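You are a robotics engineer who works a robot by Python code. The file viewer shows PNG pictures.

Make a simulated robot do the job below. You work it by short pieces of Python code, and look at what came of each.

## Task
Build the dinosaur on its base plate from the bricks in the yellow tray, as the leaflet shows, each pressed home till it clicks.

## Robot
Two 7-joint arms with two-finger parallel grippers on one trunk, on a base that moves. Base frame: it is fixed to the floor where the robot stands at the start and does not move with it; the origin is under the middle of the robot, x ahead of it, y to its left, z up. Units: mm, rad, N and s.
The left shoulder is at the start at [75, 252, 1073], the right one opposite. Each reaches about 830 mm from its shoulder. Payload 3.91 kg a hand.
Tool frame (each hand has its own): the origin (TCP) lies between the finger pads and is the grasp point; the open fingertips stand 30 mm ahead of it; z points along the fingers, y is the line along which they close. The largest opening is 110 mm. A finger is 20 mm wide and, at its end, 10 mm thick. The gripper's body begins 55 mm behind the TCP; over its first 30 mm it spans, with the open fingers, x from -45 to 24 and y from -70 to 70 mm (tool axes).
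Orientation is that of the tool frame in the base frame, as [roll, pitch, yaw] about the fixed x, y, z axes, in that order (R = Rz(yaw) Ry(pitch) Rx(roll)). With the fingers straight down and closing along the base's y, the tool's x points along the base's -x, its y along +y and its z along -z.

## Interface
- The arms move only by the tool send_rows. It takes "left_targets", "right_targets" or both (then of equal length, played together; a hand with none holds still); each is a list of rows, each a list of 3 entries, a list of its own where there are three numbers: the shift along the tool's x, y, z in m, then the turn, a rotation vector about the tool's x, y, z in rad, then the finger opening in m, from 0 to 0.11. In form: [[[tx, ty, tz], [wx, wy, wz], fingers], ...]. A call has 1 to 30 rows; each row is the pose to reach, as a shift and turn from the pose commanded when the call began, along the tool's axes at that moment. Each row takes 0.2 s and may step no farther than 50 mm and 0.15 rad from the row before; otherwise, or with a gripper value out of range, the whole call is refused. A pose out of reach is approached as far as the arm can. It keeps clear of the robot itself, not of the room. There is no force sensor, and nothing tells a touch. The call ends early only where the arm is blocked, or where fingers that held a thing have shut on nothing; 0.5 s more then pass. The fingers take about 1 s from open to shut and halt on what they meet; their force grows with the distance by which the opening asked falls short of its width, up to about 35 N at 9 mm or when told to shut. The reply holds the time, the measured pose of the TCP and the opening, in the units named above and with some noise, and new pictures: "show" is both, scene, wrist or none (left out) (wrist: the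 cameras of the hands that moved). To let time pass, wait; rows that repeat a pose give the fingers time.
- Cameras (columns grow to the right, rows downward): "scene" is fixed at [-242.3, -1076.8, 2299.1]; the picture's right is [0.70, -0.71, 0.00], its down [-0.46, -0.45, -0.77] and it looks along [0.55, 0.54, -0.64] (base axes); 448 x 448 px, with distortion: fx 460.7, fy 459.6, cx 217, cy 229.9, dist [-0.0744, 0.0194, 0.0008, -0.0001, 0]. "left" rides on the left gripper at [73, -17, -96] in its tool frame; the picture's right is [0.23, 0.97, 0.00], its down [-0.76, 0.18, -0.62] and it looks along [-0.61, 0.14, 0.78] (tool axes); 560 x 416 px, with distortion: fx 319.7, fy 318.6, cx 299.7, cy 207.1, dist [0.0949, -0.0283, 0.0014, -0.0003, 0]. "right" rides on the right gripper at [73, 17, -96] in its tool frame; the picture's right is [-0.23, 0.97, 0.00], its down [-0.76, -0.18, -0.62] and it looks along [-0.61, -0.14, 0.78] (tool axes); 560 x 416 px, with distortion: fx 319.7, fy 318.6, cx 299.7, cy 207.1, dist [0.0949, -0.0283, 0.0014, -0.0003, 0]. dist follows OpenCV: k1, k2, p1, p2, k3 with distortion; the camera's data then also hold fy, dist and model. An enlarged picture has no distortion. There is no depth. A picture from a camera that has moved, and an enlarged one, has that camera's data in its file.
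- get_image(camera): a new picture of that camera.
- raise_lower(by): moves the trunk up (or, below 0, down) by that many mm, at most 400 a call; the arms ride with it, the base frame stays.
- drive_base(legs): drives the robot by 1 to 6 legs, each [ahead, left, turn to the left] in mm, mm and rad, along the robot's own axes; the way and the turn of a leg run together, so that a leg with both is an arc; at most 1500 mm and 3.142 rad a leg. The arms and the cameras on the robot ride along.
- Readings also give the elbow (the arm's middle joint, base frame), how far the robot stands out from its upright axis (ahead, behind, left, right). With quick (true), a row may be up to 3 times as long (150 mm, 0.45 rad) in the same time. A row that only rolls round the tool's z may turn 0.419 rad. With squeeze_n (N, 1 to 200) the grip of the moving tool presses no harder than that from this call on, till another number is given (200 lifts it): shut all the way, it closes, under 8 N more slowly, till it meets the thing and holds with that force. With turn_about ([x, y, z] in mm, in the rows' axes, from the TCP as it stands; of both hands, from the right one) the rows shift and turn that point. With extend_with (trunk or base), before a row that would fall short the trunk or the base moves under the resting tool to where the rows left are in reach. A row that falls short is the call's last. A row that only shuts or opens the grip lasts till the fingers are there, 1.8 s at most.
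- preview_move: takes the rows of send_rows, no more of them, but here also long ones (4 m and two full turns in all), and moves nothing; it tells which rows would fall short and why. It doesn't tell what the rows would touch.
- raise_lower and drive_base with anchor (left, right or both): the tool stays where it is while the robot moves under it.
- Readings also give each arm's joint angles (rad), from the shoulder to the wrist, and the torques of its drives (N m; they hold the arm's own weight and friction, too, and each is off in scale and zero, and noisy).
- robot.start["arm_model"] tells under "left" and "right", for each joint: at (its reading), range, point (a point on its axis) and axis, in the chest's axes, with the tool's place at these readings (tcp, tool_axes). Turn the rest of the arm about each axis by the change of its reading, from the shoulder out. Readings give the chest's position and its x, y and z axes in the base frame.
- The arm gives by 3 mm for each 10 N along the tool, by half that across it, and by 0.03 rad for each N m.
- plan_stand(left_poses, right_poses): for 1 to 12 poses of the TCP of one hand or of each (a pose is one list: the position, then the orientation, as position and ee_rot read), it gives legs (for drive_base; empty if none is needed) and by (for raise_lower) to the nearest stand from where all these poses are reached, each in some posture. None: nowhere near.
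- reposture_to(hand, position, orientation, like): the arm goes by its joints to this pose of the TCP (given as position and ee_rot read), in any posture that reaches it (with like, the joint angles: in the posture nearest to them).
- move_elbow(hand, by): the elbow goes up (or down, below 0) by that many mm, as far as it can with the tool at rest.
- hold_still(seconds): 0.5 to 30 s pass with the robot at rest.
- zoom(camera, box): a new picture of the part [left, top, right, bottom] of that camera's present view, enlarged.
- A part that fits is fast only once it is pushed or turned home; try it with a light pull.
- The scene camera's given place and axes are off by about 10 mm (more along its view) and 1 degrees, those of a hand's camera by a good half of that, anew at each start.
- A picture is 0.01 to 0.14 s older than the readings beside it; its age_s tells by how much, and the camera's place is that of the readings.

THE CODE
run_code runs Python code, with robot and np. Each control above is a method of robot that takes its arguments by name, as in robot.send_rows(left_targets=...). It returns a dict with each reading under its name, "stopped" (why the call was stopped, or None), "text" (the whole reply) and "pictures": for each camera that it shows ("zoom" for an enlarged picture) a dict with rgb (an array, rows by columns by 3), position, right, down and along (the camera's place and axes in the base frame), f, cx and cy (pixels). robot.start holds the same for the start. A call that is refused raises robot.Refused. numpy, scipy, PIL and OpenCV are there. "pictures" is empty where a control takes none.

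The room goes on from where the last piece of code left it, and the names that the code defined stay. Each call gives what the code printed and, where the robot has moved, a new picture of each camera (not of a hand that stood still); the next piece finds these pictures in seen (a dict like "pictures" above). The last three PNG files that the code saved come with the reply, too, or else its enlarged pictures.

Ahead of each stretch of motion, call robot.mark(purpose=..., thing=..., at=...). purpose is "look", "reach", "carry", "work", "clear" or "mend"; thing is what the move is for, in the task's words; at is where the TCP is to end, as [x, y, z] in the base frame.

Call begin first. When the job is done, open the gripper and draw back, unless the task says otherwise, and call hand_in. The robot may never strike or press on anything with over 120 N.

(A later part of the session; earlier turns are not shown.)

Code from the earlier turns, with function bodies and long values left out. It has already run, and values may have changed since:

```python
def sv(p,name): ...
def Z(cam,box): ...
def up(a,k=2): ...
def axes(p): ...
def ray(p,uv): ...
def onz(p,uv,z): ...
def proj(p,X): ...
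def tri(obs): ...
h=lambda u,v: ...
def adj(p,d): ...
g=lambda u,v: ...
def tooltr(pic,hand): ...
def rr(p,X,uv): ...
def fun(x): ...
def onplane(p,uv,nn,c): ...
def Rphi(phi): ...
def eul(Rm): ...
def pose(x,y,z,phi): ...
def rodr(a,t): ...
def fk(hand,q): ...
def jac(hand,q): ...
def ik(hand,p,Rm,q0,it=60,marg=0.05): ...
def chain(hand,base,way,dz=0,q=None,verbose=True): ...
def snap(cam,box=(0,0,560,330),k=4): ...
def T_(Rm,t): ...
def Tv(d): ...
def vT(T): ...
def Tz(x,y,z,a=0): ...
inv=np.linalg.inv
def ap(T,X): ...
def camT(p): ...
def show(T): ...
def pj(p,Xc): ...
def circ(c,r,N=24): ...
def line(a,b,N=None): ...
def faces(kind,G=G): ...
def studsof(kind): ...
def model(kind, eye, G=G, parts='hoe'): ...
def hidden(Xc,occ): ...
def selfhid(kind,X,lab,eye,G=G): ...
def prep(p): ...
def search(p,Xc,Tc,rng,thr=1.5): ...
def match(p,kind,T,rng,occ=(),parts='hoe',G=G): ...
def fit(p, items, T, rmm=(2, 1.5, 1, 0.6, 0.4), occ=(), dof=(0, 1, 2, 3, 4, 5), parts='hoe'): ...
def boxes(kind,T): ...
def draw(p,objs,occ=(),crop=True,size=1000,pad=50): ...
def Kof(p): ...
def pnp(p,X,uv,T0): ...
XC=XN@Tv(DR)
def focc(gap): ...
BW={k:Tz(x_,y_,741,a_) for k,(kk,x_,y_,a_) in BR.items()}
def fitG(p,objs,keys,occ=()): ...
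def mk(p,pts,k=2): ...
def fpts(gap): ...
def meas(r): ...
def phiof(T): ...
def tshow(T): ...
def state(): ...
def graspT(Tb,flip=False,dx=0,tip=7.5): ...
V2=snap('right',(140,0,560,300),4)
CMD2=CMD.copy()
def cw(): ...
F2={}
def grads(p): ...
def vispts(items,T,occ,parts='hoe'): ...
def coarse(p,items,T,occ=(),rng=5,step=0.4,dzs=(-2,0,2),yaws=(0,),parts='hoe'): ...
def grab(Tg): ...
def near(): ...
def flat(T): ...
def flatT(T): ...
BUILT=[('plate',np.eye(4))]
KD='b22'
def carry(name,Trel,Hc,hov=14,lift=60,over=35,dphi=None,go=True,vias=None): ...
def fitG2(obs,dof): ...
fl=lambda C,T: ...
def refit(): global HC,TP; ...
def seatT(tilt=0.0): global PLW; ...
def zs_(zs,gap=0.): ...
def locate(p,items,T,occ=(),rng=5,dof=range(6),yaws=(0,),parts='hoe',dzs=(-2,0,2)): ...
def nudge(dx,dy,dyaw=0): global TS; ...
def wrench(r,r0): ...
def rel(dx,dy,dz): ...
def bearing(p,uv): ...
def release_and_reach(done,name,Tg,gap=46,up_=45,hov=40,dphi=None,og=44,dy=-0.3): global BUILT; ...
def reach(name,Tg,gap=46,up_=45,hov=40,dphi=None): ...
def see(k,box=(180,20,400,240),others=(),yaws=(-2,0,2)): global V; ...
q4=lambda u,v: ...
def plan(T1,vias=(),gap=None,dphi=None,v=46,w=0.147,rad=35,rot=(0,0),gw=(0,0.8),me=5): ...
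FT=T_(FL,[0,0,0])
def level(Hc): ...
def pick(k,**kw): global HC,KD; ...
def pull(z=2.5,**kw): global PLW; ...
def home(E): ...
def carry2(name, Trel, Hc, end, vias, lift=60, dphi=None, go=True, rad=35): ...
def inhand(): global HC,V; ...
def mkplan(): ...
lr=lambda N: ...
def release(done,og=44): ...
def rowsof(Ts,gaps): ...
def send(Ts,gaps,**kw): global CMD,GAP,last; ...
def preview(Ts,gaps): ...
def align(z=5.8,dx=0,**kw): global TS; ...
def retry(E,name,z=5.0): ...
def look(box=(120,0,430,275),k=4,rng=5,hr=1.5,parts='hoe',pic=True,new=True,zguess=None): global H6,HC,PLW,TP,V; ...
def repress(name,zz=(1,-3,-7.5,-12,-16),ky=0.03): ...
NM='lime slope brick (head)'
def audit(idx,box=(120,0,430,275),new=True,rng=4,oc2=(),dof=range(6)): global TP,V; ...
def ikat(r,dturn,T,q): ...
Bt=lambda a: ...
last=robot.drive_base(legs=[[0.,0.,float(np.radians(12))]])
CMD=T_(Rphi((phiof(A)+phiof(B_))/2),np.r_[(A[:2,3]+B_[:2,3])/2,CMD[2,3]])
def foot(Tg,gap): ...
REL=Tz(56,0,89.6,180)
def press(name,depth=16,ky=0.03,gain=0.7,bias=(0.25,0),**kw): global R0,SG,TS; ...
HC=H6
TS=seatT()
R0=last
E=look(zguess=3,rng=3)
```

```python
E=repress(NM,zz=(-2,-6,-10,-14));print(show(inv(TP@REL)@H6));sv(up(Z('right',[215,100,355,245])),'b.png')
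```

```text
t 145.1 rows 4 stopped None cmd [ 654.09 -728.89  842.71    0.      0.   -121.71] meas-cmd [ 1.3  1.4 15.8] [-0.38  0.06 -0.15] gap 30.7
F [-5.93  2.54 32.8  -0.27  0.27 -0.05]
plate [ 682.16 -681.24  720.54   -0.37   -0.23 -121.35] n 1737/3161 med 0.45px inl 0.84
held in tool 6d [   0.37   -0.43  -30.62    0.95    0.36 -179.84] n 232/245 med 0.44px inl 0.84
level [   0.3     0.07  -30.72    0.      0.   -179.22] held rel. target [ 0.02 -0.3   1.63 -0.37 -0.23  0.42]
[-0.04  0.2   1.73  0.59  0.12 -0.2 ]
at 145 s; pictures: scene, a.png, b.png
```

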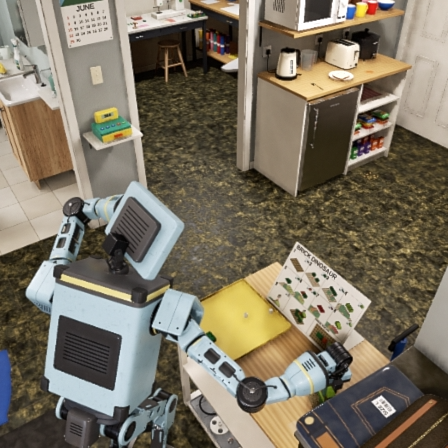

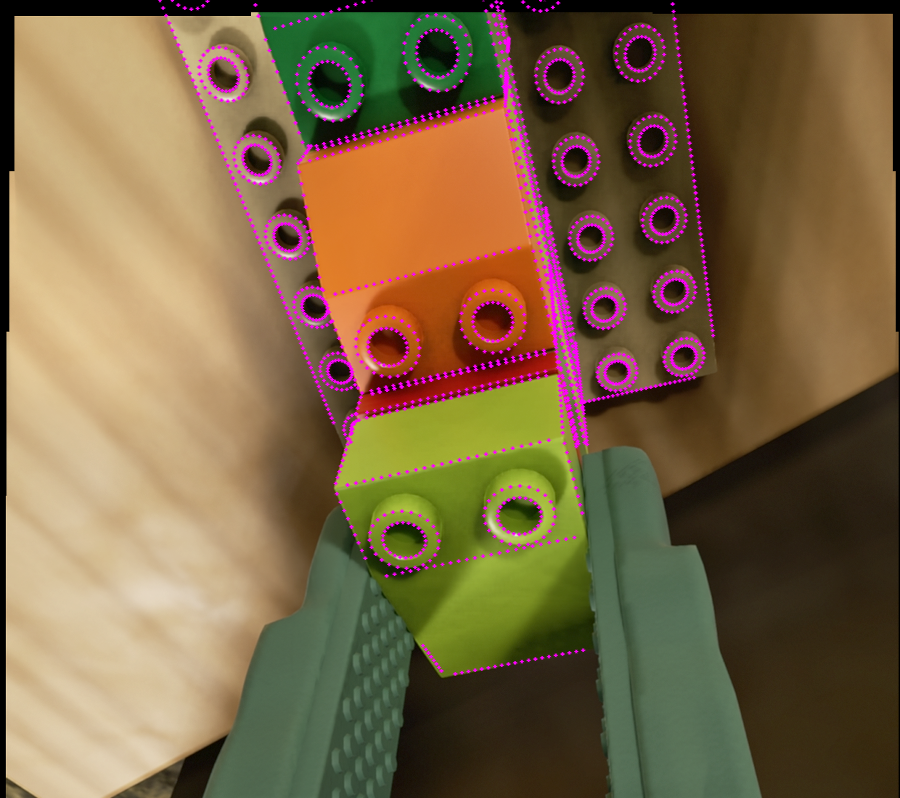

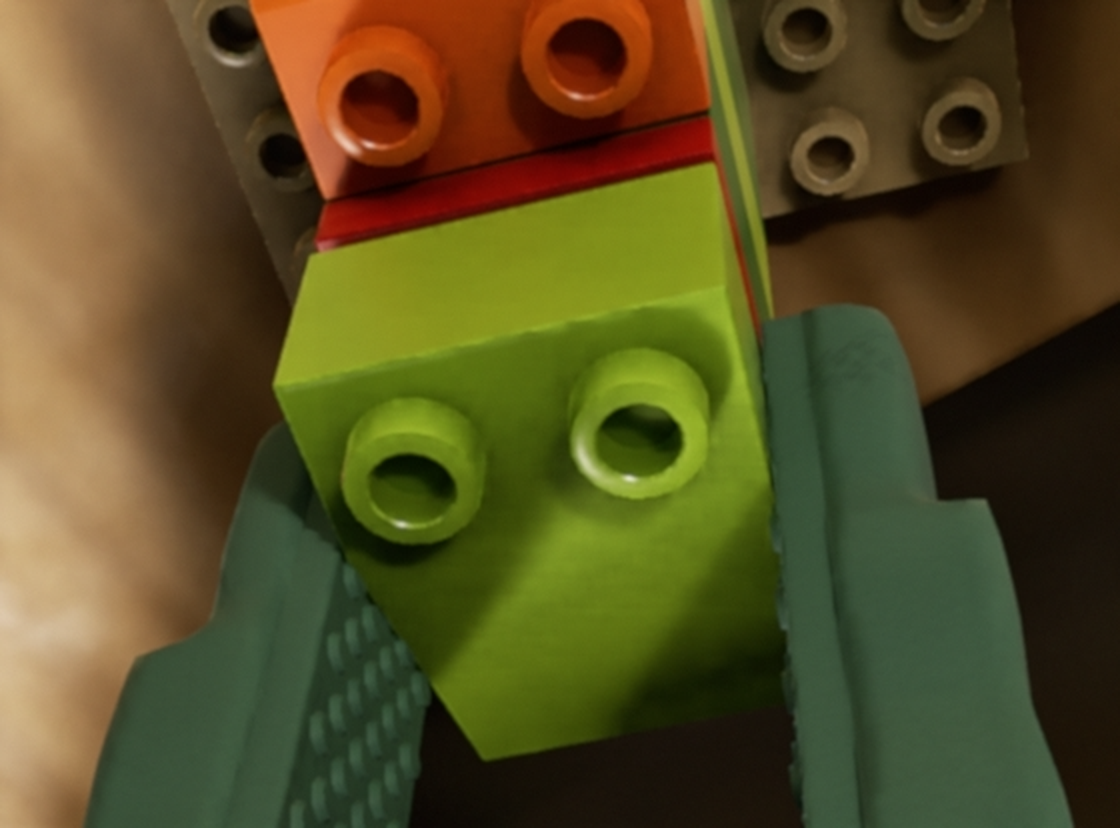

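```python
robot.mark(purpose='mend',thing=NM,at=rel(0,0,6.7)[:3,3].tolist())
send([rel(0,0,-6),rel(0,0,1.2),rel(0,0,1.2),rel(1,0,6.7),rel(1,0,6.7)],[0.,0.,37.,37.,0.])
HC=H6@Tz(-1,0,-5);E=look(zguess=1.7,rng=3,hr=3);print(show(inv(TP@REL)@H6))
```

```text
t 146.9 rows 5 stopped None cmd [ 654.18 -727.77  863.41    0.      0.   -121.71] meas-cmd [1.2 2.5 1.8] [-0.09  0.06 -0.04] gap 30.7
plate [ 681.82 -680.94  735.28   -0.14   -0.27 -121.06] n 1747/3179 med 0.47px inl 0.86
held in tool 6d [   1.22   -0.46  -36.45    1.09    0.42 -179.5 ] n 230/245 med 0.40px inl 0.84
level [   1.21   -0.01  -36.71    0.      0.   -179.02] held rel. target [-0.03 -0.23  1.56 -0.14 -0.27  0.33]
[-0.03  0.22  1.82  0.95  0.15 -0.15]
at 147 s; pictures: scene, right, a.png
```

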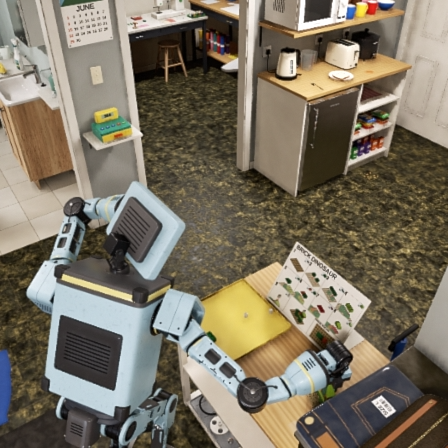

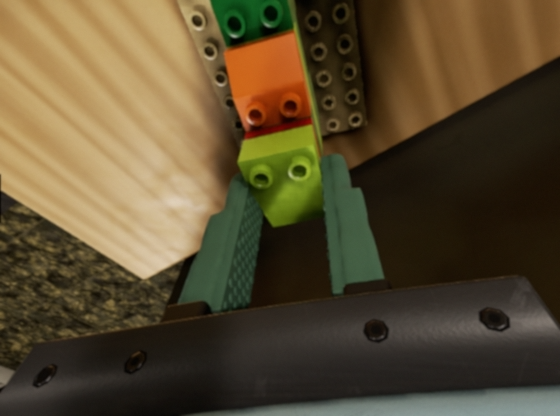

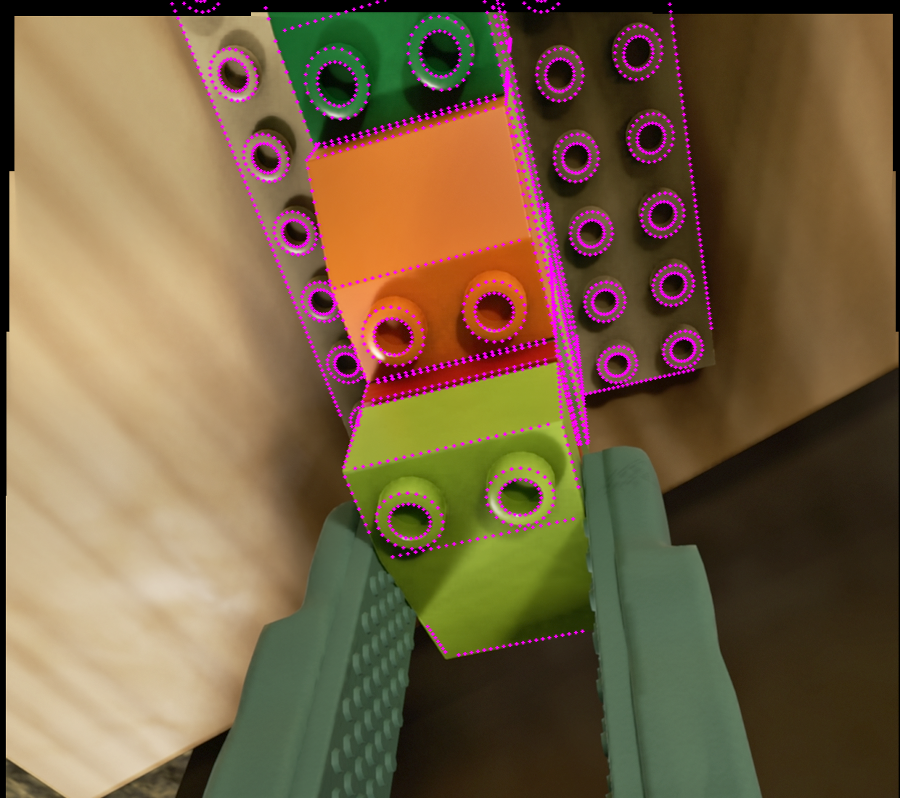

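```python
TS=Tz(0,0,-1.8)@CMD;PLW=flat(cw()@TP)
E=repress(NM,zz=(-2,-6.5,-11,-15.5));print(show(inv(TP@REL)@H6));sv(up(Z('right',[215,100,355,245])),'b.png')
```

```text
t 148.0 rows 4 stopped None cmd [ 654.65 -728.06  846.11    0.      0.   -121.71] meas-cmd [ 2.   1.9 17.3] [-0.66  0.06 -0.21] gap 30.7
F [-4.07  1.99 29.88  0.09  0.18 -0.04]
plate [ 681.54 -680.76  720.26   -0.79   -0.27 -121.19] n 1771/3182 med 0.45px inl 0.84
held in tool 6d [   1.18   -0.43  -36.32    0.89    0.4  -179.59] n 229/245 med 0.39px inl 0.86
level [   1.19   -0.1   -36.59    0.      0.   -179.19] held rel. target [ 0.   -0.15 -0.59 -0.79 -0.27  0.28]
[ 0.01  0.18 -0.33  0.1   0.13 -0.12]
at 148 s; pictures: scene, a.png, b.png
```

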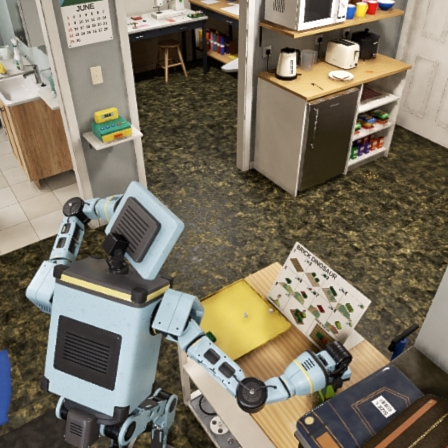

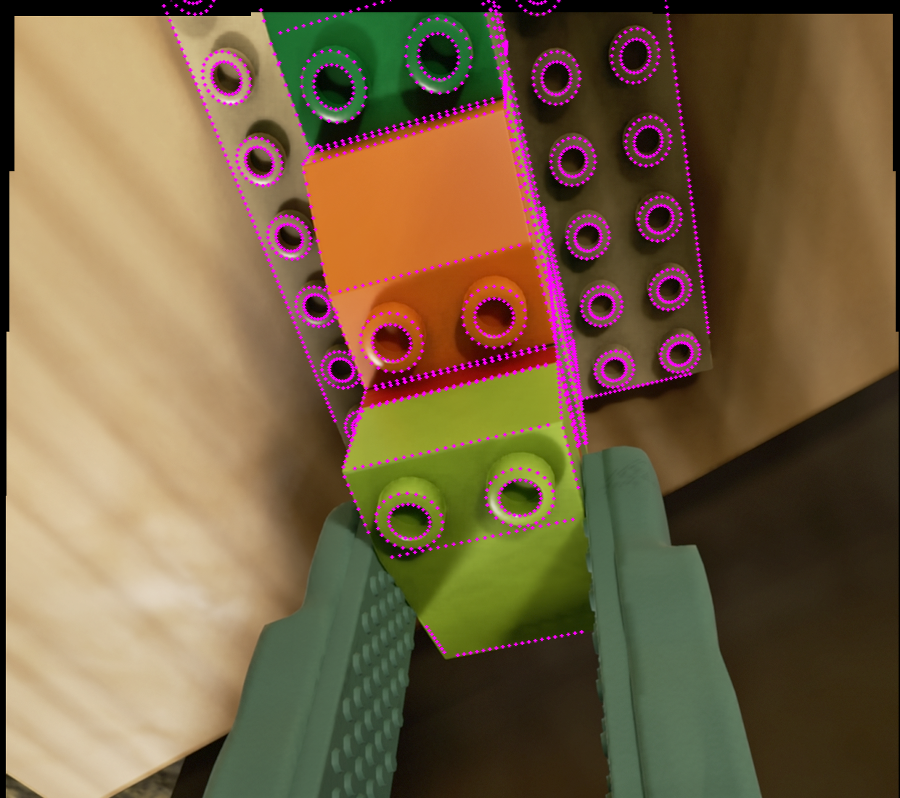

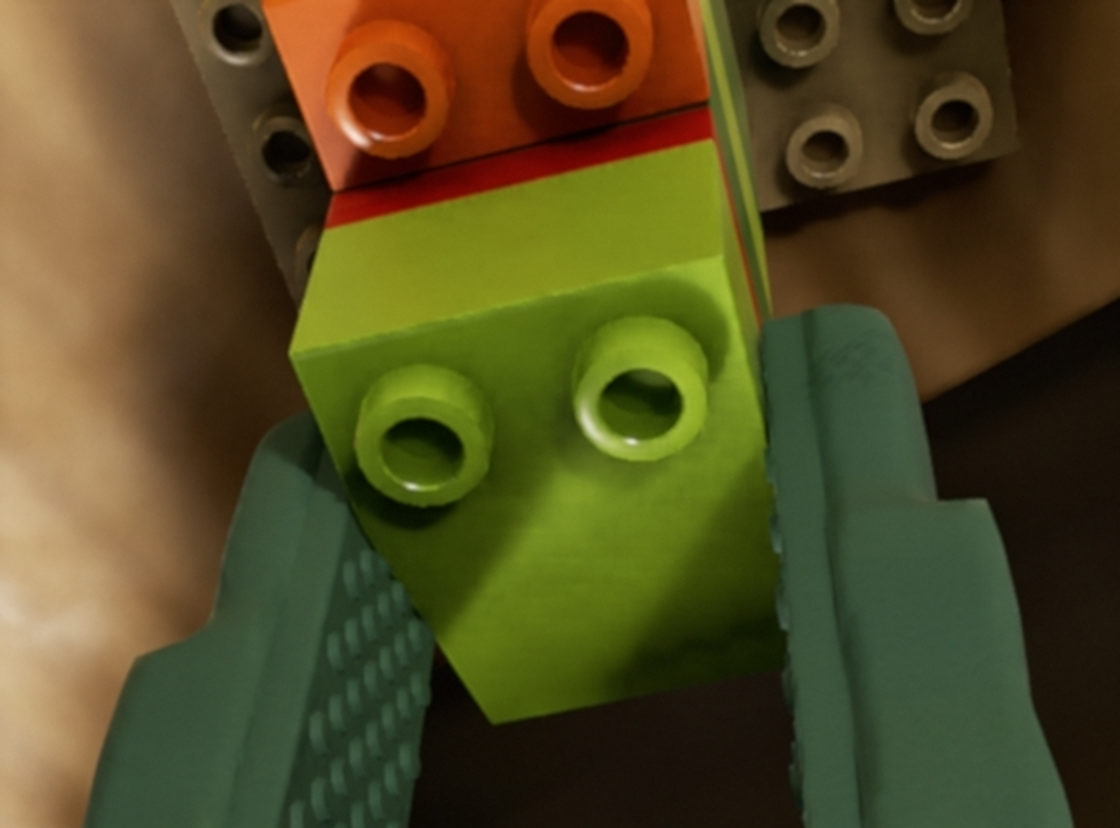

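```python
E=pull();print(show(inv(TP@REL)@H6))
def reach(name,Tg,gap=46,up_=45,hov=40,r0=90):
    Th=Tz(0,0,hov)@Tg;z=CMD[2,3]+up_
    pl_=plan(Th,[np.r_[CMD[:2,3],z],np.r_[Th[:2,3],Th[2,3]+40]],gap=gap,rot=(r0,0),gw=(0.25,0.8));t=preview(pl_[0]+[Tg],pl_[1]+[gap])
    assert 'short' not in t
    robot.mark(purpose='reach',thing=name,at=Tg[:3,3].tolist());send(*pl_);state()
if home(E):
    release(NM);audit([7,10]);NM='white round brick (first eye)';BW['w1']=Tz(760,-237,740.3,-31.3)
    reach(NM,graspT(BW['w1'],tip=8),gap=30,up_=48);see('w1')
```

```text
t 148.9 rows 3 stopped None cmd [ 654.35 -727.87  864.11    0.      0.   -121.71] meas-cmd [ 2.3 -0.7  0.2] [-0.09  0.   -0.1 ] gap 30.7
plate [ 681.51 -680.75  738.12   -0.54   -0.3  -121.23] n 1759/3175 med 0.46px inl 0.86
held in tool 6d [   1.15   -0.36  -36.24    0.76    0.4  -179.6 ] n 229/245 med 0.44px inl 0.86
level [   1.1    -0.08  -36.38    0.      0.   -179.29] held rel. target [ 0.06 -0.27 -0.27 -0.54 -0.29  0.22]
plate lifted by 2.85
[ 0.01  0.01 -0.14  0.22  0.11 -0.08]
t 149.5 rows 2 stopped None cmd [ 654.35 -727.87  860.91    0.      0.   -121.71] meas-cmd [2.1 0.4 1.7] [-0.09  0.   -0.1 ] gap 43.9
plate [ 682.11 -681.61  735.74   -0.35   -0.22 -121.16] n 2125/3573 med 0.46px inl 0.85
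7 s22 [ 0.05 -0.08 -0.03  0.06  0.21  0.43] n 277/278 med 0.51px inl 0.89
10 s23 [ 0.04 -0.    0.02 -0.    0.09 -0.15] n 300/319 med 0.43px inl 0.86
every row is in reach
t 153.2 rows 16 stopped None cmd [ 760.  -237.   818.3    0.     0.   -31.3] meas-cmd [0.  1.8 1.9] [-0.09 -0.06  0.02] gap 31.6
q [-0.81, 1.927, 1.121, 2.0, 1.529, -1.309, 1.735] elbow uvz [ 708. -365. 1090.] chest [254.8, -54.7, 1083.9] tau [14.05, 2.16, 7.34, -1.36, 0.02, 0.15, 0.1]
w1 [ 760.5  -237.04  742.12    0.      0.    -31.3 ] was [ 760.  -237.   740.3    0.     0.   -31.3] n 131/131 med 0.46px inl 0.92
at 153 s; pictures: scene, right, a.png
```

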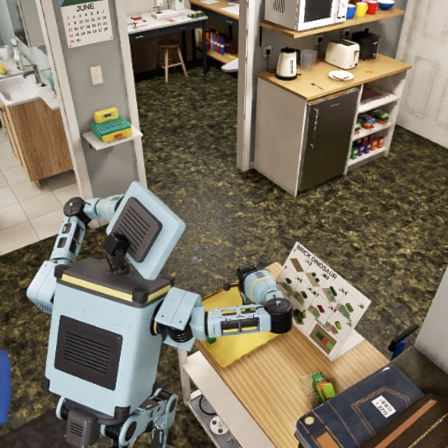

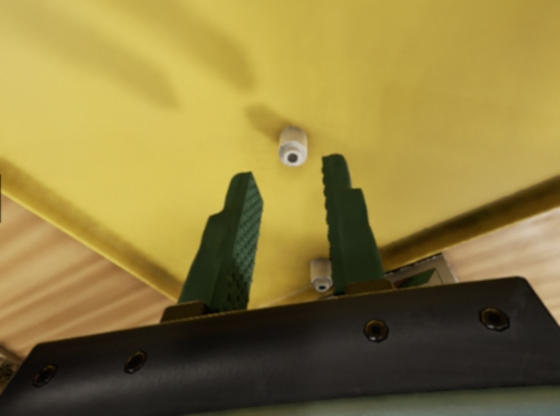

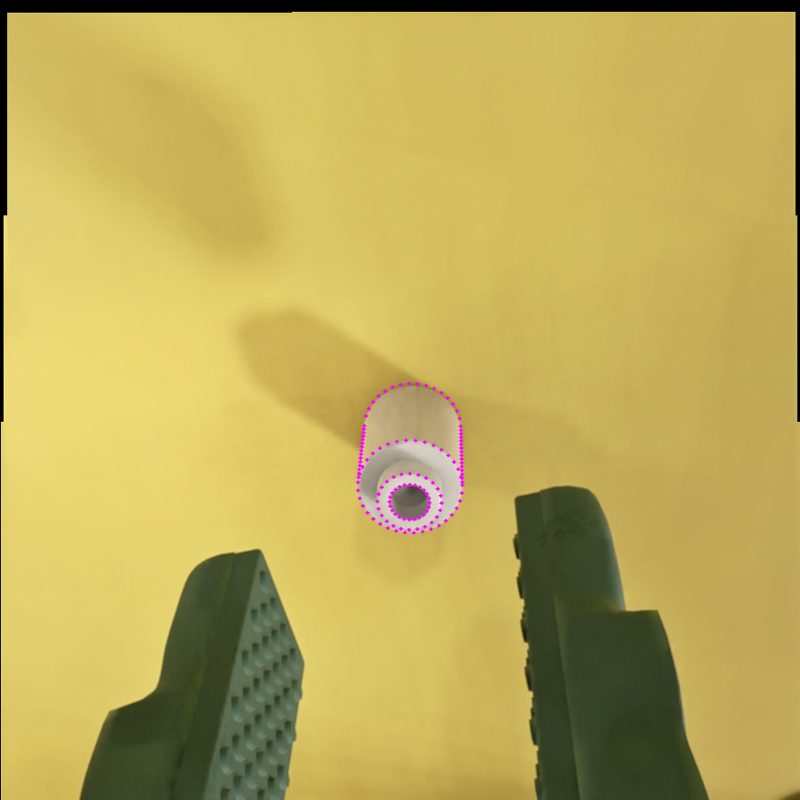

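```python
model0=model;RG=0.12
def model(kind,eye,G=G,parts='hoe'):
    return model0(kind,eye,dict(G,gap=RG) if kind=='rnd' else G,parts)
for k in ('gA','limeB'):print(k,show(CMD2@XC@fit(V2,'b22',fl(CMD2,F2[k]),(0.5,0.4,0.3),focc(48),(0,1,2,5))))
for RG in (0.26,0.18,0.1,0.0):
    print(RG,show(CMD2@XC@fit(V2,'rnd',F2['w1'],(0.5,0.4,0.3),focc(48),(0,1,2)))[:3],fit.info,show(cw()@fit(V,'rnd',inv(cw())@BW['w1'],(0.5,0.4,0.3),focc(31),(0,1,2)))[:3],fit.info)
RG=0.14;BW['w1']=cw()@fit(V,'rnd',inv(cw())@BW['w1'],(0.5,0.4,0.3),focc(31),(0,1,2))
pick('w1',tip=8);REL=Tz(40,8,108.8,90);inhand();sv(draw(V,[(KD,HC)],focc(15),crop=False,size=800),'b.png')
carry2(NM,REL,HC,[0,0,10],[[0,0,32]],lift=100,go=False)
```

```text
gA [ 725.93 -339.67  740.04    0.      0.    -21.  ]
limeB [ 676.23 -335.92  740.07    0.      0.    -28.36]
0.26 [ 762.29 -237.55  741.81] n 123/126 med 0.39px inl 0.91 [ 760.53 -237.06  742.06] n 131/131 med 0.45px inl 0.92
0.18 [ 763.3  -237.07  740.36] n 123/126 med 0.41px inl 0.87 [ 761.15 -237.75  740.43] n 131/131 med 0.33px inl 0.89
0.1 [ 764.42 -236.55  738.74] n 124/126 med 0.50px inl 0.89 [ 761.74 -238.4   738.9 ] n 130/131 med 0.27px inl 0.88
0.0 [ 765.72 -235.95  736.79] n 128/128 med 0.50px inl 0.90 [ 762.42 -239.16  737.09] n 131/131 med 0.29px inl 0.92
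t 154.8 rows 5 stopped None cmd [ 761.46 -238.08  777.63    0.      0.    -31.3 ] meas-cmd [ 1.7 -0.   1.3] [-0.09  0.06  0.02] gap 14.9
in hand [  0.03  -0.74 -39.25  -0.     0.    -0.  ] n 69/70 med 0.53px inl 0.81
every row is in reach
[[-176.0, -65.0, 18.0, -31], [-135.0, -50.0, 21.0, -31], [-94.0, -35.0, 24.0, -31], [-54.0, -20.0, 28.0, -31], [-21.0, -8.0, 30.0, -31], [-1.0, -0.0, 22.0, -31], [0.0, 0.0, 12.0, -31], [0.0, 0.0, 10.0, -31]] 17
at 155 s; pictures: scene, right, b.png
```

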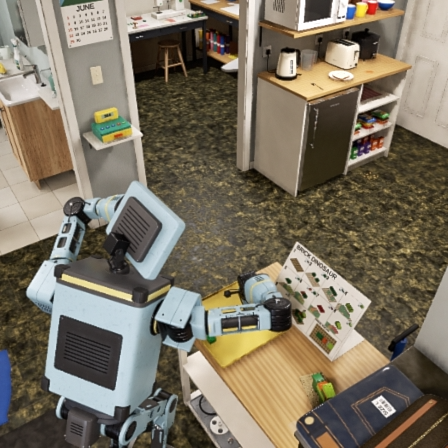

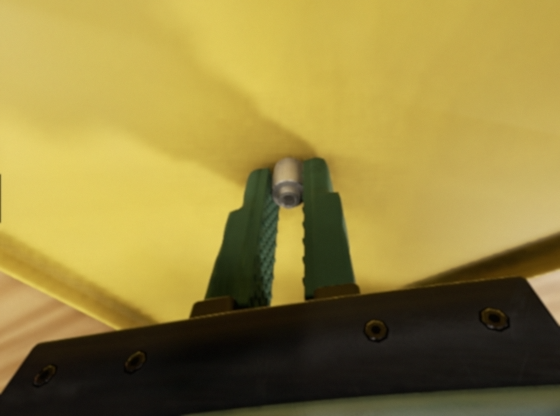

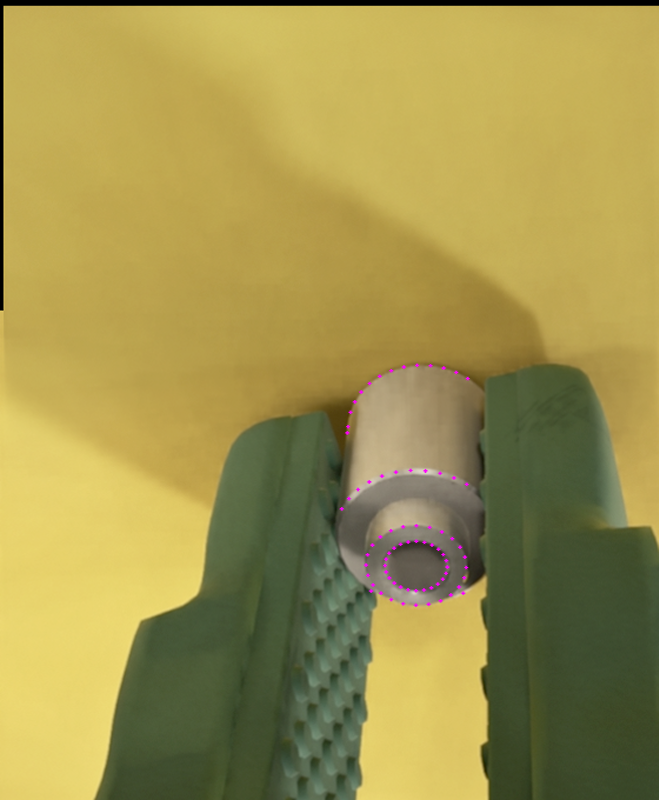

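```python
RG=0.17;ZT=-37.7
def atdepth(Hc,zt):
    c=ap(Hc,[0,0,14]);o=(FT@XC)[2,3];s=(zt+14-o)/(ap(FT@XC,c)[2]-o);T=Hc.copy();T[:3,3]+=c*(s-1);return T
def look(box=(120,0,430,275),k=5,rng=5,hr=1.5,parts='hoe',pic=True,new=True,zguess=None):
    global V,HC,TP,PLW,H6
    if new:V=snap('right',(150,10,500,240),k)
    gp=last['right_finger_gap'];oc=focc(gp);hb=[(HC,(-8,-8,0),(8,8,22))]
    T0=inv(cw())@PLW
    if zguess is not None:T0=T0@Tz(0,0,(inv(T0@REL)@HC)[2,3]-zguess)
    TP=locate(V,BUILT,T0,oc+hb,rng=rng,parts=parts,dzs=np.arange(-4.5,4.6,1.5));print('plate',show(cw()@TP),fit.info);sc=fit.score
    ob=focc(gp+1.6);H6=locate(V,KD,HC,ob,rng=hr,dof=(0,1,2));print('held free depth',show(FT@XC@H6),fit.info)
    HC=fit(V,KD,atdepth(H6,ZT),(0.4,0.3),ob,(0,1));H5=fit(V,KD,HC,(0.4,0.3),ob,(0,1,3,4))
    E=inv(TP@REL)@HC;print('fixed depth',show(FT@XC@HC)[:3],'tilt',show(FT@XC@H5)[3:5],'held rel. target',show(E));fit.score=sc
    if pic:sv(draw(V,[(k_,TP@T) for k_,T in BUILT]+[(KD,HC)],oc,crop=False,size=1300),'a.png')
    return E
HC=atdepth(HC,ZT);PLW=flat(PLW);PLW[2,3]=735.8;PLW[:2,3]+=[0.5,0.5]
carry2(NM,REL,HC,[0,0,10],[[0,0,32]],lift=100);E=look(rng=6)
```

```text
every row is in reach
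[[-176.0, -65.0, 18.0, -31], [-135.0, -50.0, 21.0, -31], [-94.0, -35.0, 24.0, -31], [-54.0, -20.0, 28.0, -31], [-21.0, -8.0, 30.0, -31], [-1.0, -0.0, 22.0, -31], [0.0, 0.0, 12.0, -31], [0.0, 0.0, 10.0, -31]] 17
t 158.5 rows 17 stopped None cmd [ 669.2  -718.77  892.3     0.      0.    -31.23] meas-cmd [4.6 0.8 0.7] [-0.09  0.06  0.09] gap 14.9
q [-0.712, 1.101, 1.511, 1.368, 1.393, -1.749, 0.276] elbow uvz [ 506. -521. 1035.] chest [256.3, -55.3, 1082.0] tau [0.4, 6.17, 7.06, 0.59, 0.04, 0.1, 0.19]
plate [ 681.51 -679.48  736.39   -0.12   -0.2  -120.92] n 2528/3204 med 0.52px inl 0.87
held free depth [ -0.11  -0.59 -38.94  -0.     0.    -0.  ] n 76/81 med 0.57px inl 0.71
fixed depth [ -1.02  -0.3  -37.7 ] tilt [-0.19 -0.93] held rel. target [ 0.37 -0.74  9.29  0.2  -0.11 -0.31]
at 158 s; pictures: scene, right, a.png
```

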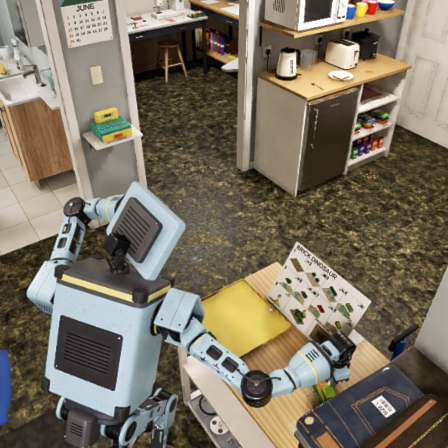

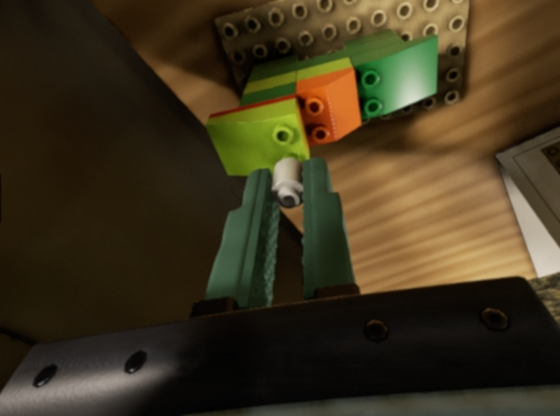

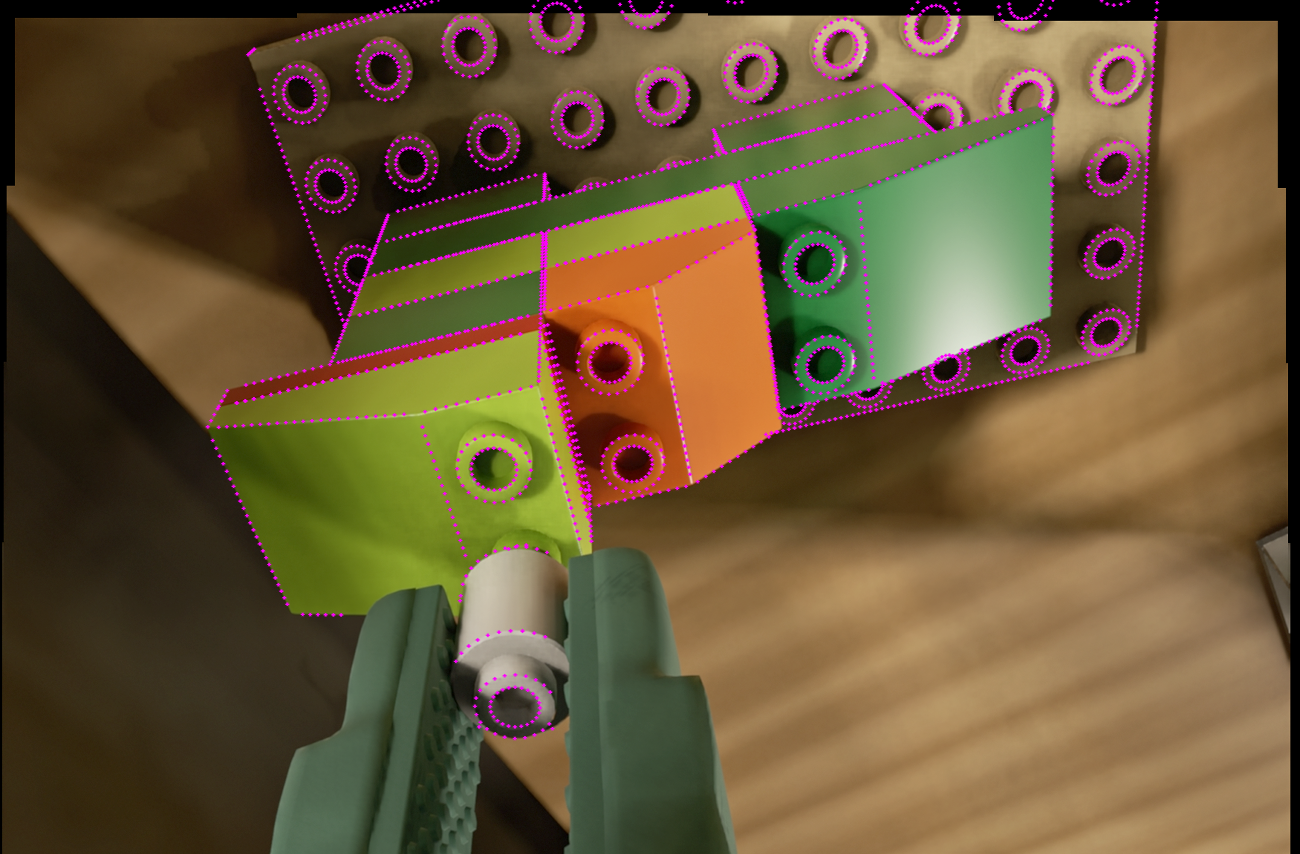

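```python
def touch(gain=0.85,zs=(7,5,3.6,1.5)):
    global TS,R0,SG
    E=inv(TP@REL)@HC;TS=seatT();nudge(E[0,3]*(1-gain),E[1,3]*(1-gain));R0=last;SG=0
    send([rel(0,0,z) for z in zs],[0.]*len(zs));print('F',wrench(last,R0));return look(zguess=3,rng=3)
E=touch()
```

```text
t 159.4 rows 4 stopped None cmd [ 669.22 -718.09  884.51    0.      0.    -31.23] meas-cmd [1.6 0.5 3.4] [-0.09 -0.06  0.09] gap 14.9
F [ 0.62 -1.39  4.81  0.19  0.05 -0.06]
plate [ 683.5  -680.61  734.27   -0.1    -0.24 -120.87] n 2589/3175 med 0.52px inl 0.87
held free depth [ -0.25  -0.54 -38.74  -0.     0.    -0.  ] n 78/81 med 0.57px inl 0.68
fixed depth [ -1.02  -0.32 -37.7 ] tilt [-0.33 -0.84] held rel. target [-2.25 -0.29  3.57  0.24 -0.1  -0.35]
at 159 s; pictures: scene, right, a.png
```

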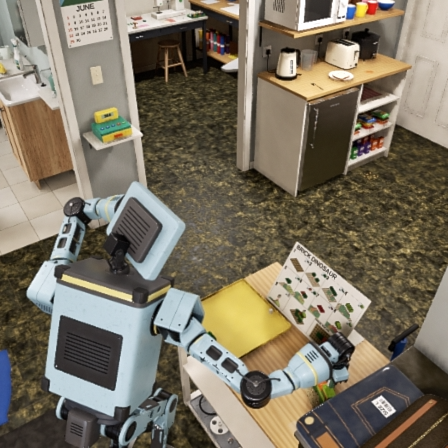

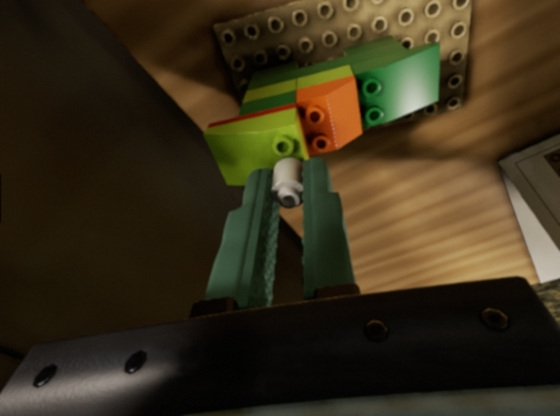

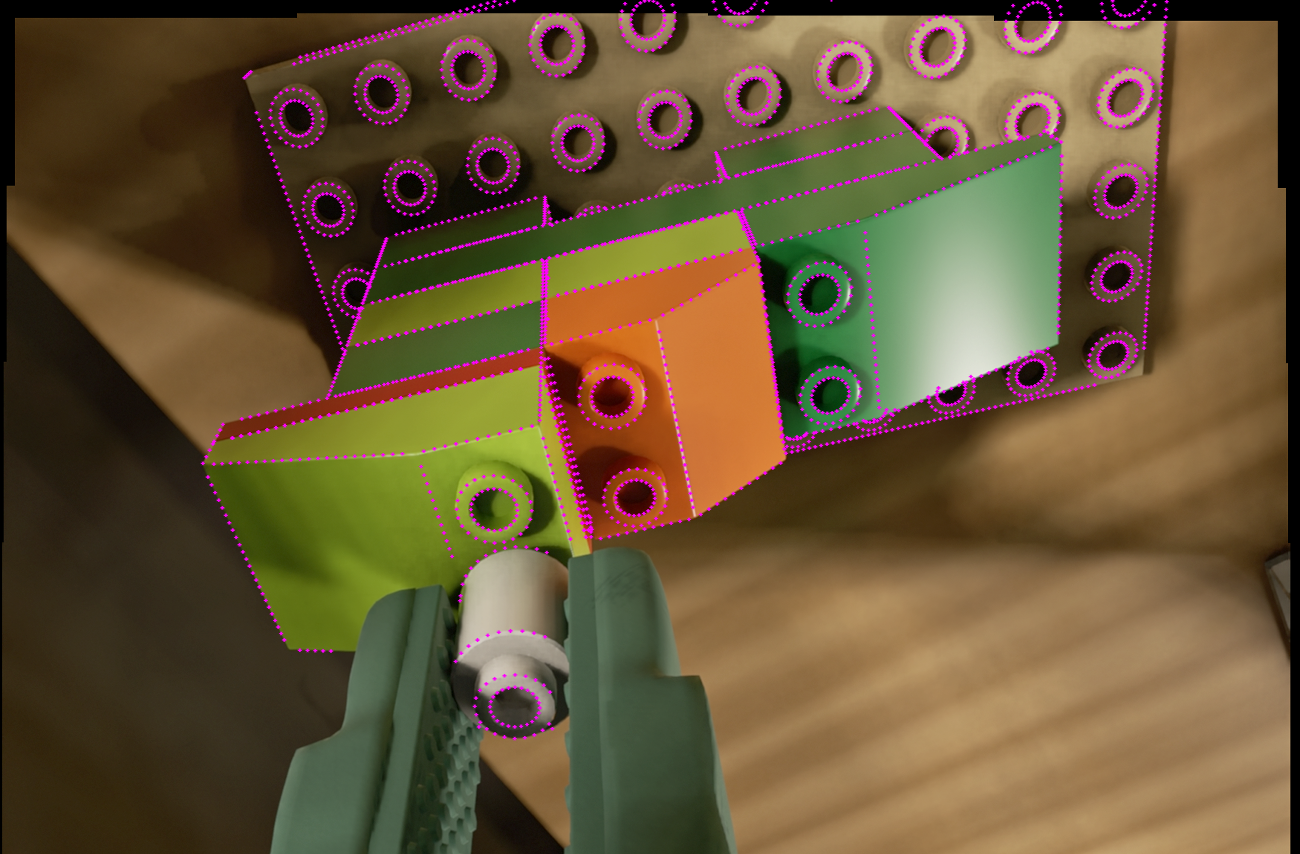

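```python
def retouch(E,gain=0.9):
    Ta=rel(-E[0,3]*0.3,-E[1,3]*0.3,4.3);nudge(-E[0,3]*gain,-E[1,3]*gain)
    send([Ta,rel(0,0,4.5),rel(0,0,3.6),rel(0,0,1.5)],[0.]*4);print('F',wrench(last,R0));return look(zguess=3,rng=3)
E=retouch(E)
```

```text
t 160.4 rows 4 stopped None cmd [ 671.09 -718.91  884.51    0.      0.    -31.23] meas-cmd [0.7 0.8 2.7] [-0.09 -0.06  0.09] gap 14.9
F [ 0.35 -0.71  6.18  0.09  0.07 -0.05]
plate [ 684.11 -681.21  734.29   -0.14   -0.19 -120.87] n 2578/3174 med 0.54px inl 0.87
held free depth [ -0.27  -0.54 -38.72  -0.     0.    -0.  ] n 77/81 med 0.64px inl 0.70
fixed depth [ -1.02  -0.32 -37.7 ] tilt [-0.35 -0.82] held rel. target [-1.12  0.27  3.6   0.2  -0.14 -0.36]
at 160 s; pictures: scene, a.png
```

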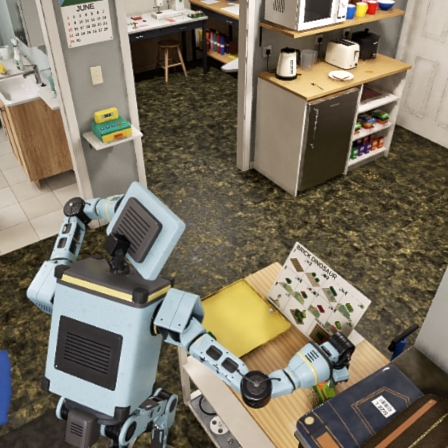

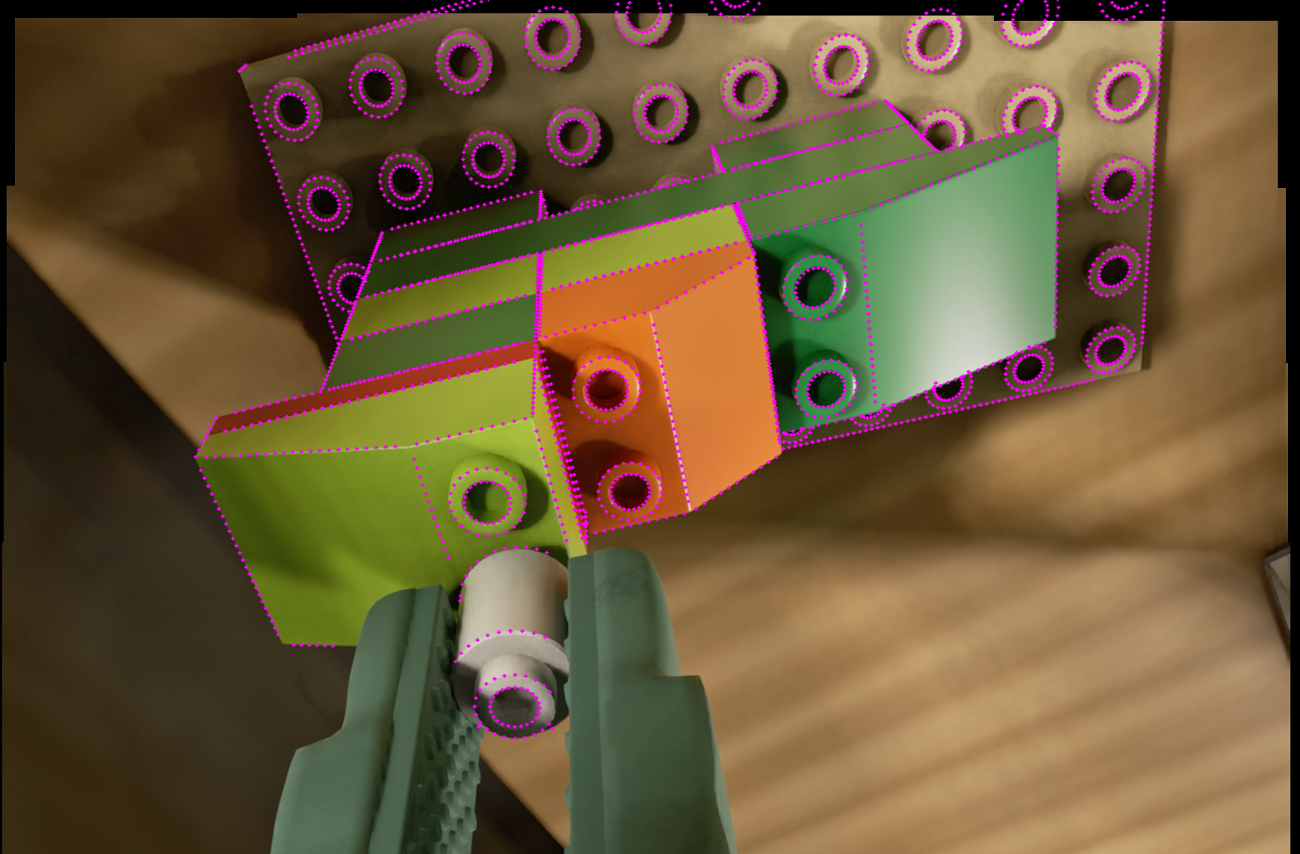

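```python
def slide(E,gain=1.05):
    Ta=rel(-E[0,3]*0.4,-E[1,3]*0.4,3.2);nudge(-E[0,3]*gain,-E[1,3]*gain)
    send([Ta,rel(0,0,3.2),rel(0,0,1.0)],[0.]*3);print('F',wrench(last,R0));return look(zguess=2.5,rng=3)
E=slide(E)
```

```text
t 161.2 rows 3 stopped None cmd [ 671.96 -719.76  884.01    0.      0.    -31.23] meas-cmd [2.3 0.9 3.6] [-0.21  0.06  0.09] gap 14.9
F [-3.02  0.73  4.75  0.1  -0.29 -0.1 ]
plate [ 683.78 -681.91  733.72   -0.1    -0.27 -120.9 ] n 2548/3182 med 0.55px inl 0.87
held free depth [ -0.19  -0.57 -38.83  -0.     0.    -0.  ] n 78/81 med 0.61px inl 0.64
fixed depth [ -1.03  -0.31 -37.7 ] tilt [-0.34 -0.86] held rel. target [ 0.06  0.61  3.62  0.27 -0.1  -0.33]
at 161 s; pictures: scene, a.png
```

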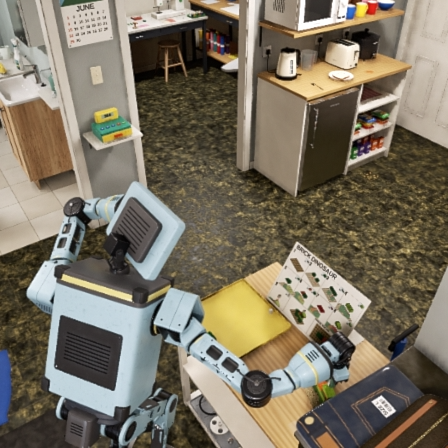

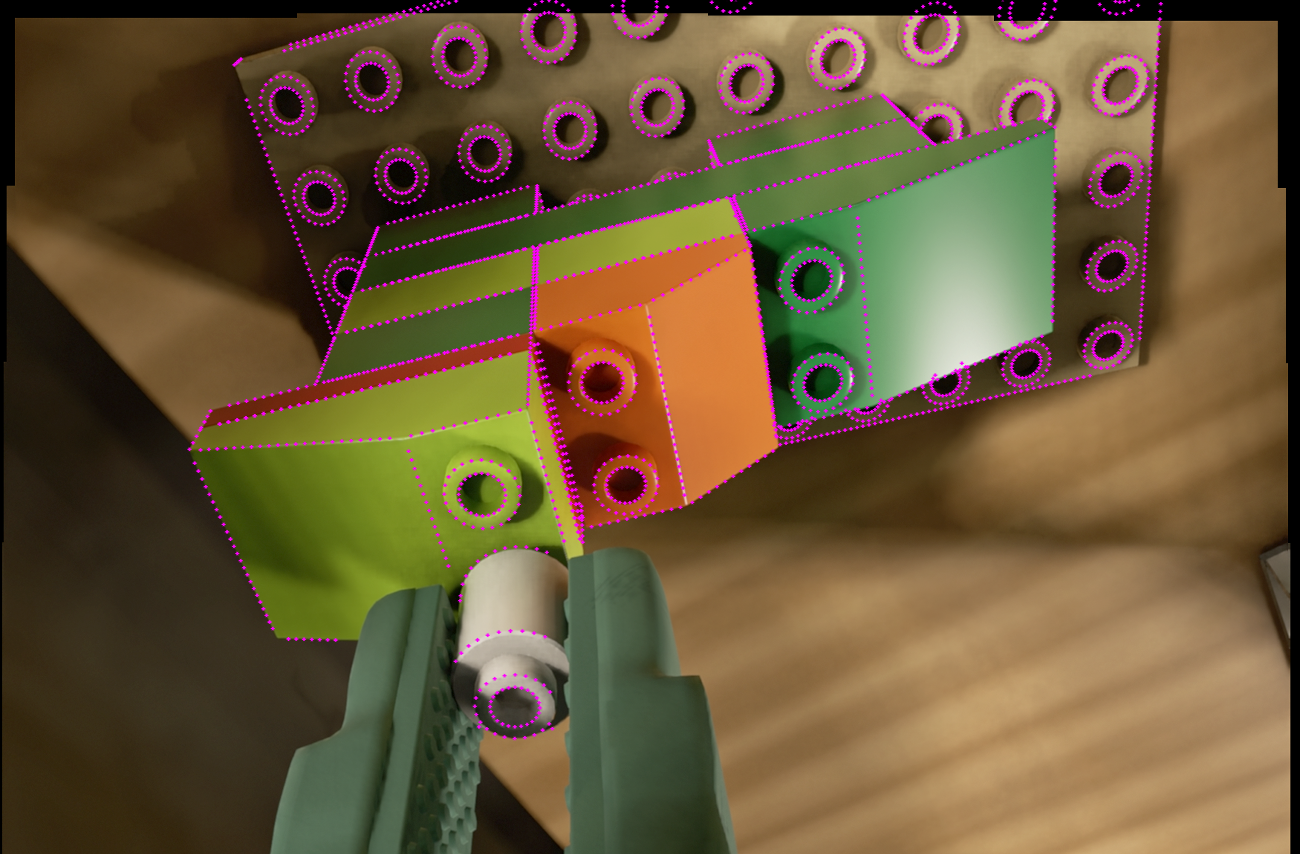

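```python
E2=E.copy();E2[0,3]-=0.15;E=slide(E2,gain=1.25)
```

```text
t 162.1 rows 3 stopped None cmd [ 671.67 -720.47  884.01    0.      0.    -31.23] meas-cmd [1.1 1.1 1.4] [-0.21 -0.06  0.09] gap 14.9
F [ 0.52  1.86  1.73 -0.04 -0.08 -0.1 ]
plate [ 683.86 -681.82  735.06   -0.13   -0.27 -121.04] n 2543/3179 med 0.55px inl 0.86
held free depth [ -0.18  -0.57 -38.86  -0.     0.    -0.  ] n 80/81 med 0.62px inl 0.65
fixed depth [ -1.03  -0.3  -37.7 ] tilt [-0.37 -0.86] held rel. target [ 0.2  -0.23  2.27  0.28 -0.13 -0.18]
at 162 s; pictures: scene, a.png
```

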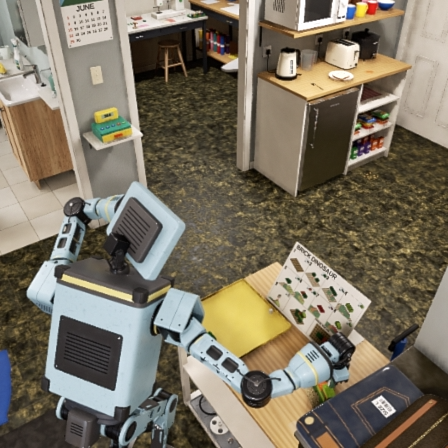

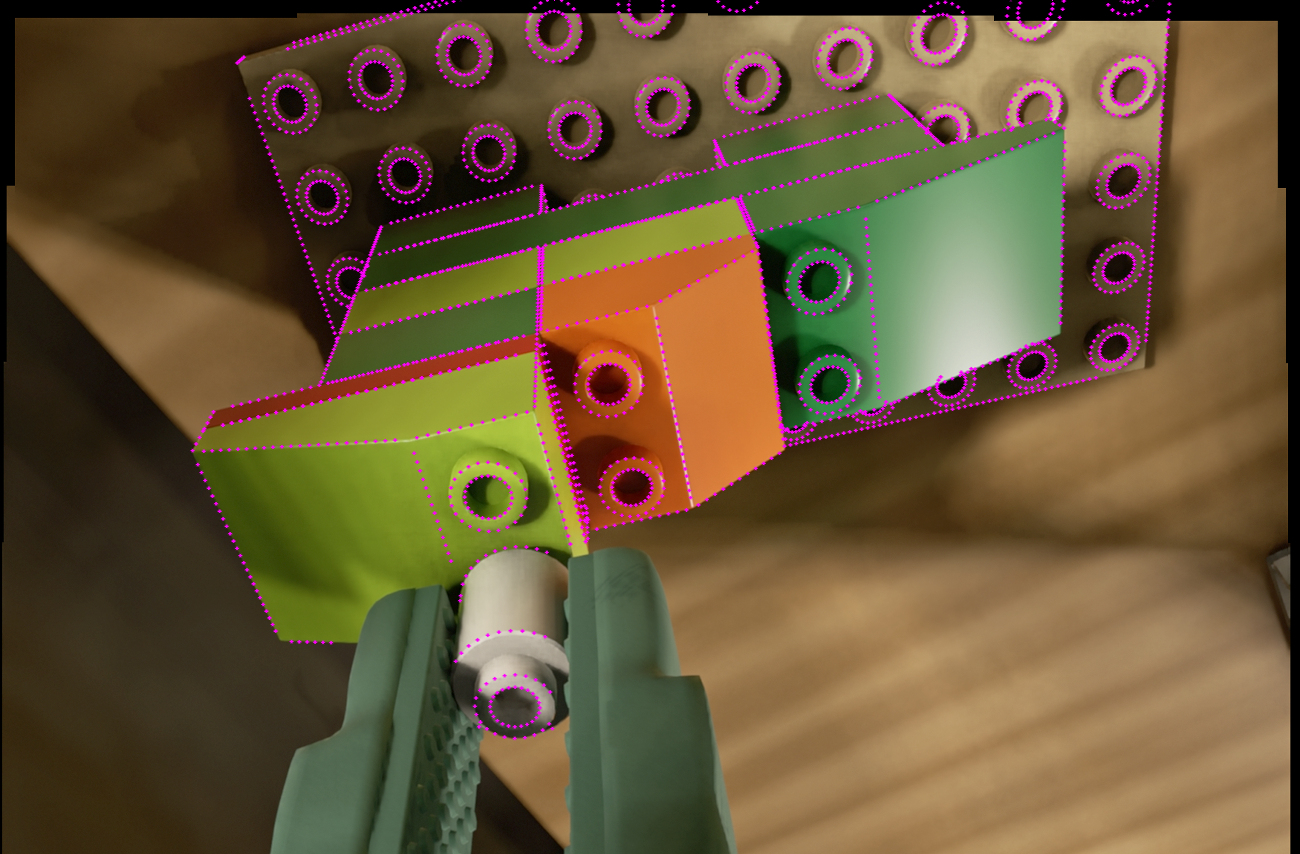

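```python
E=repress(NM,zz=(-2.5,-6,-9.5))
if home(E):PLW[2,3]=736.0;E=pull(z=1.5)
```

```text
t 162.8 rows 3 stopped None cmd [ 671.99 -720.67  873.51    0.      0.    -31.23] meas-cmd [0.9 1.  9. ] [-0.02 -0.06  0.09] gap 14.9
F [-0.22 -5.42 16.48  0.05  0.17  0.12]
plate [ 684.11 -682.07  723.97    0.01   -0.11 -120.77] n 1443/3182 med 0.99px inl 0.57
held free depth [ -0.42  -0.5  -38.52  -0.     0.    -0.  ] n 78/81 med 0.75px inl 0.67
fixed depth [ -1.04  -0.3  -37.7 ] tilt [-0.37 -0.91] held rel. target [ 0.3   0.12  2.96  0.11  0.01 -0.46]
at 163 s; pictures: scene, a.png
```

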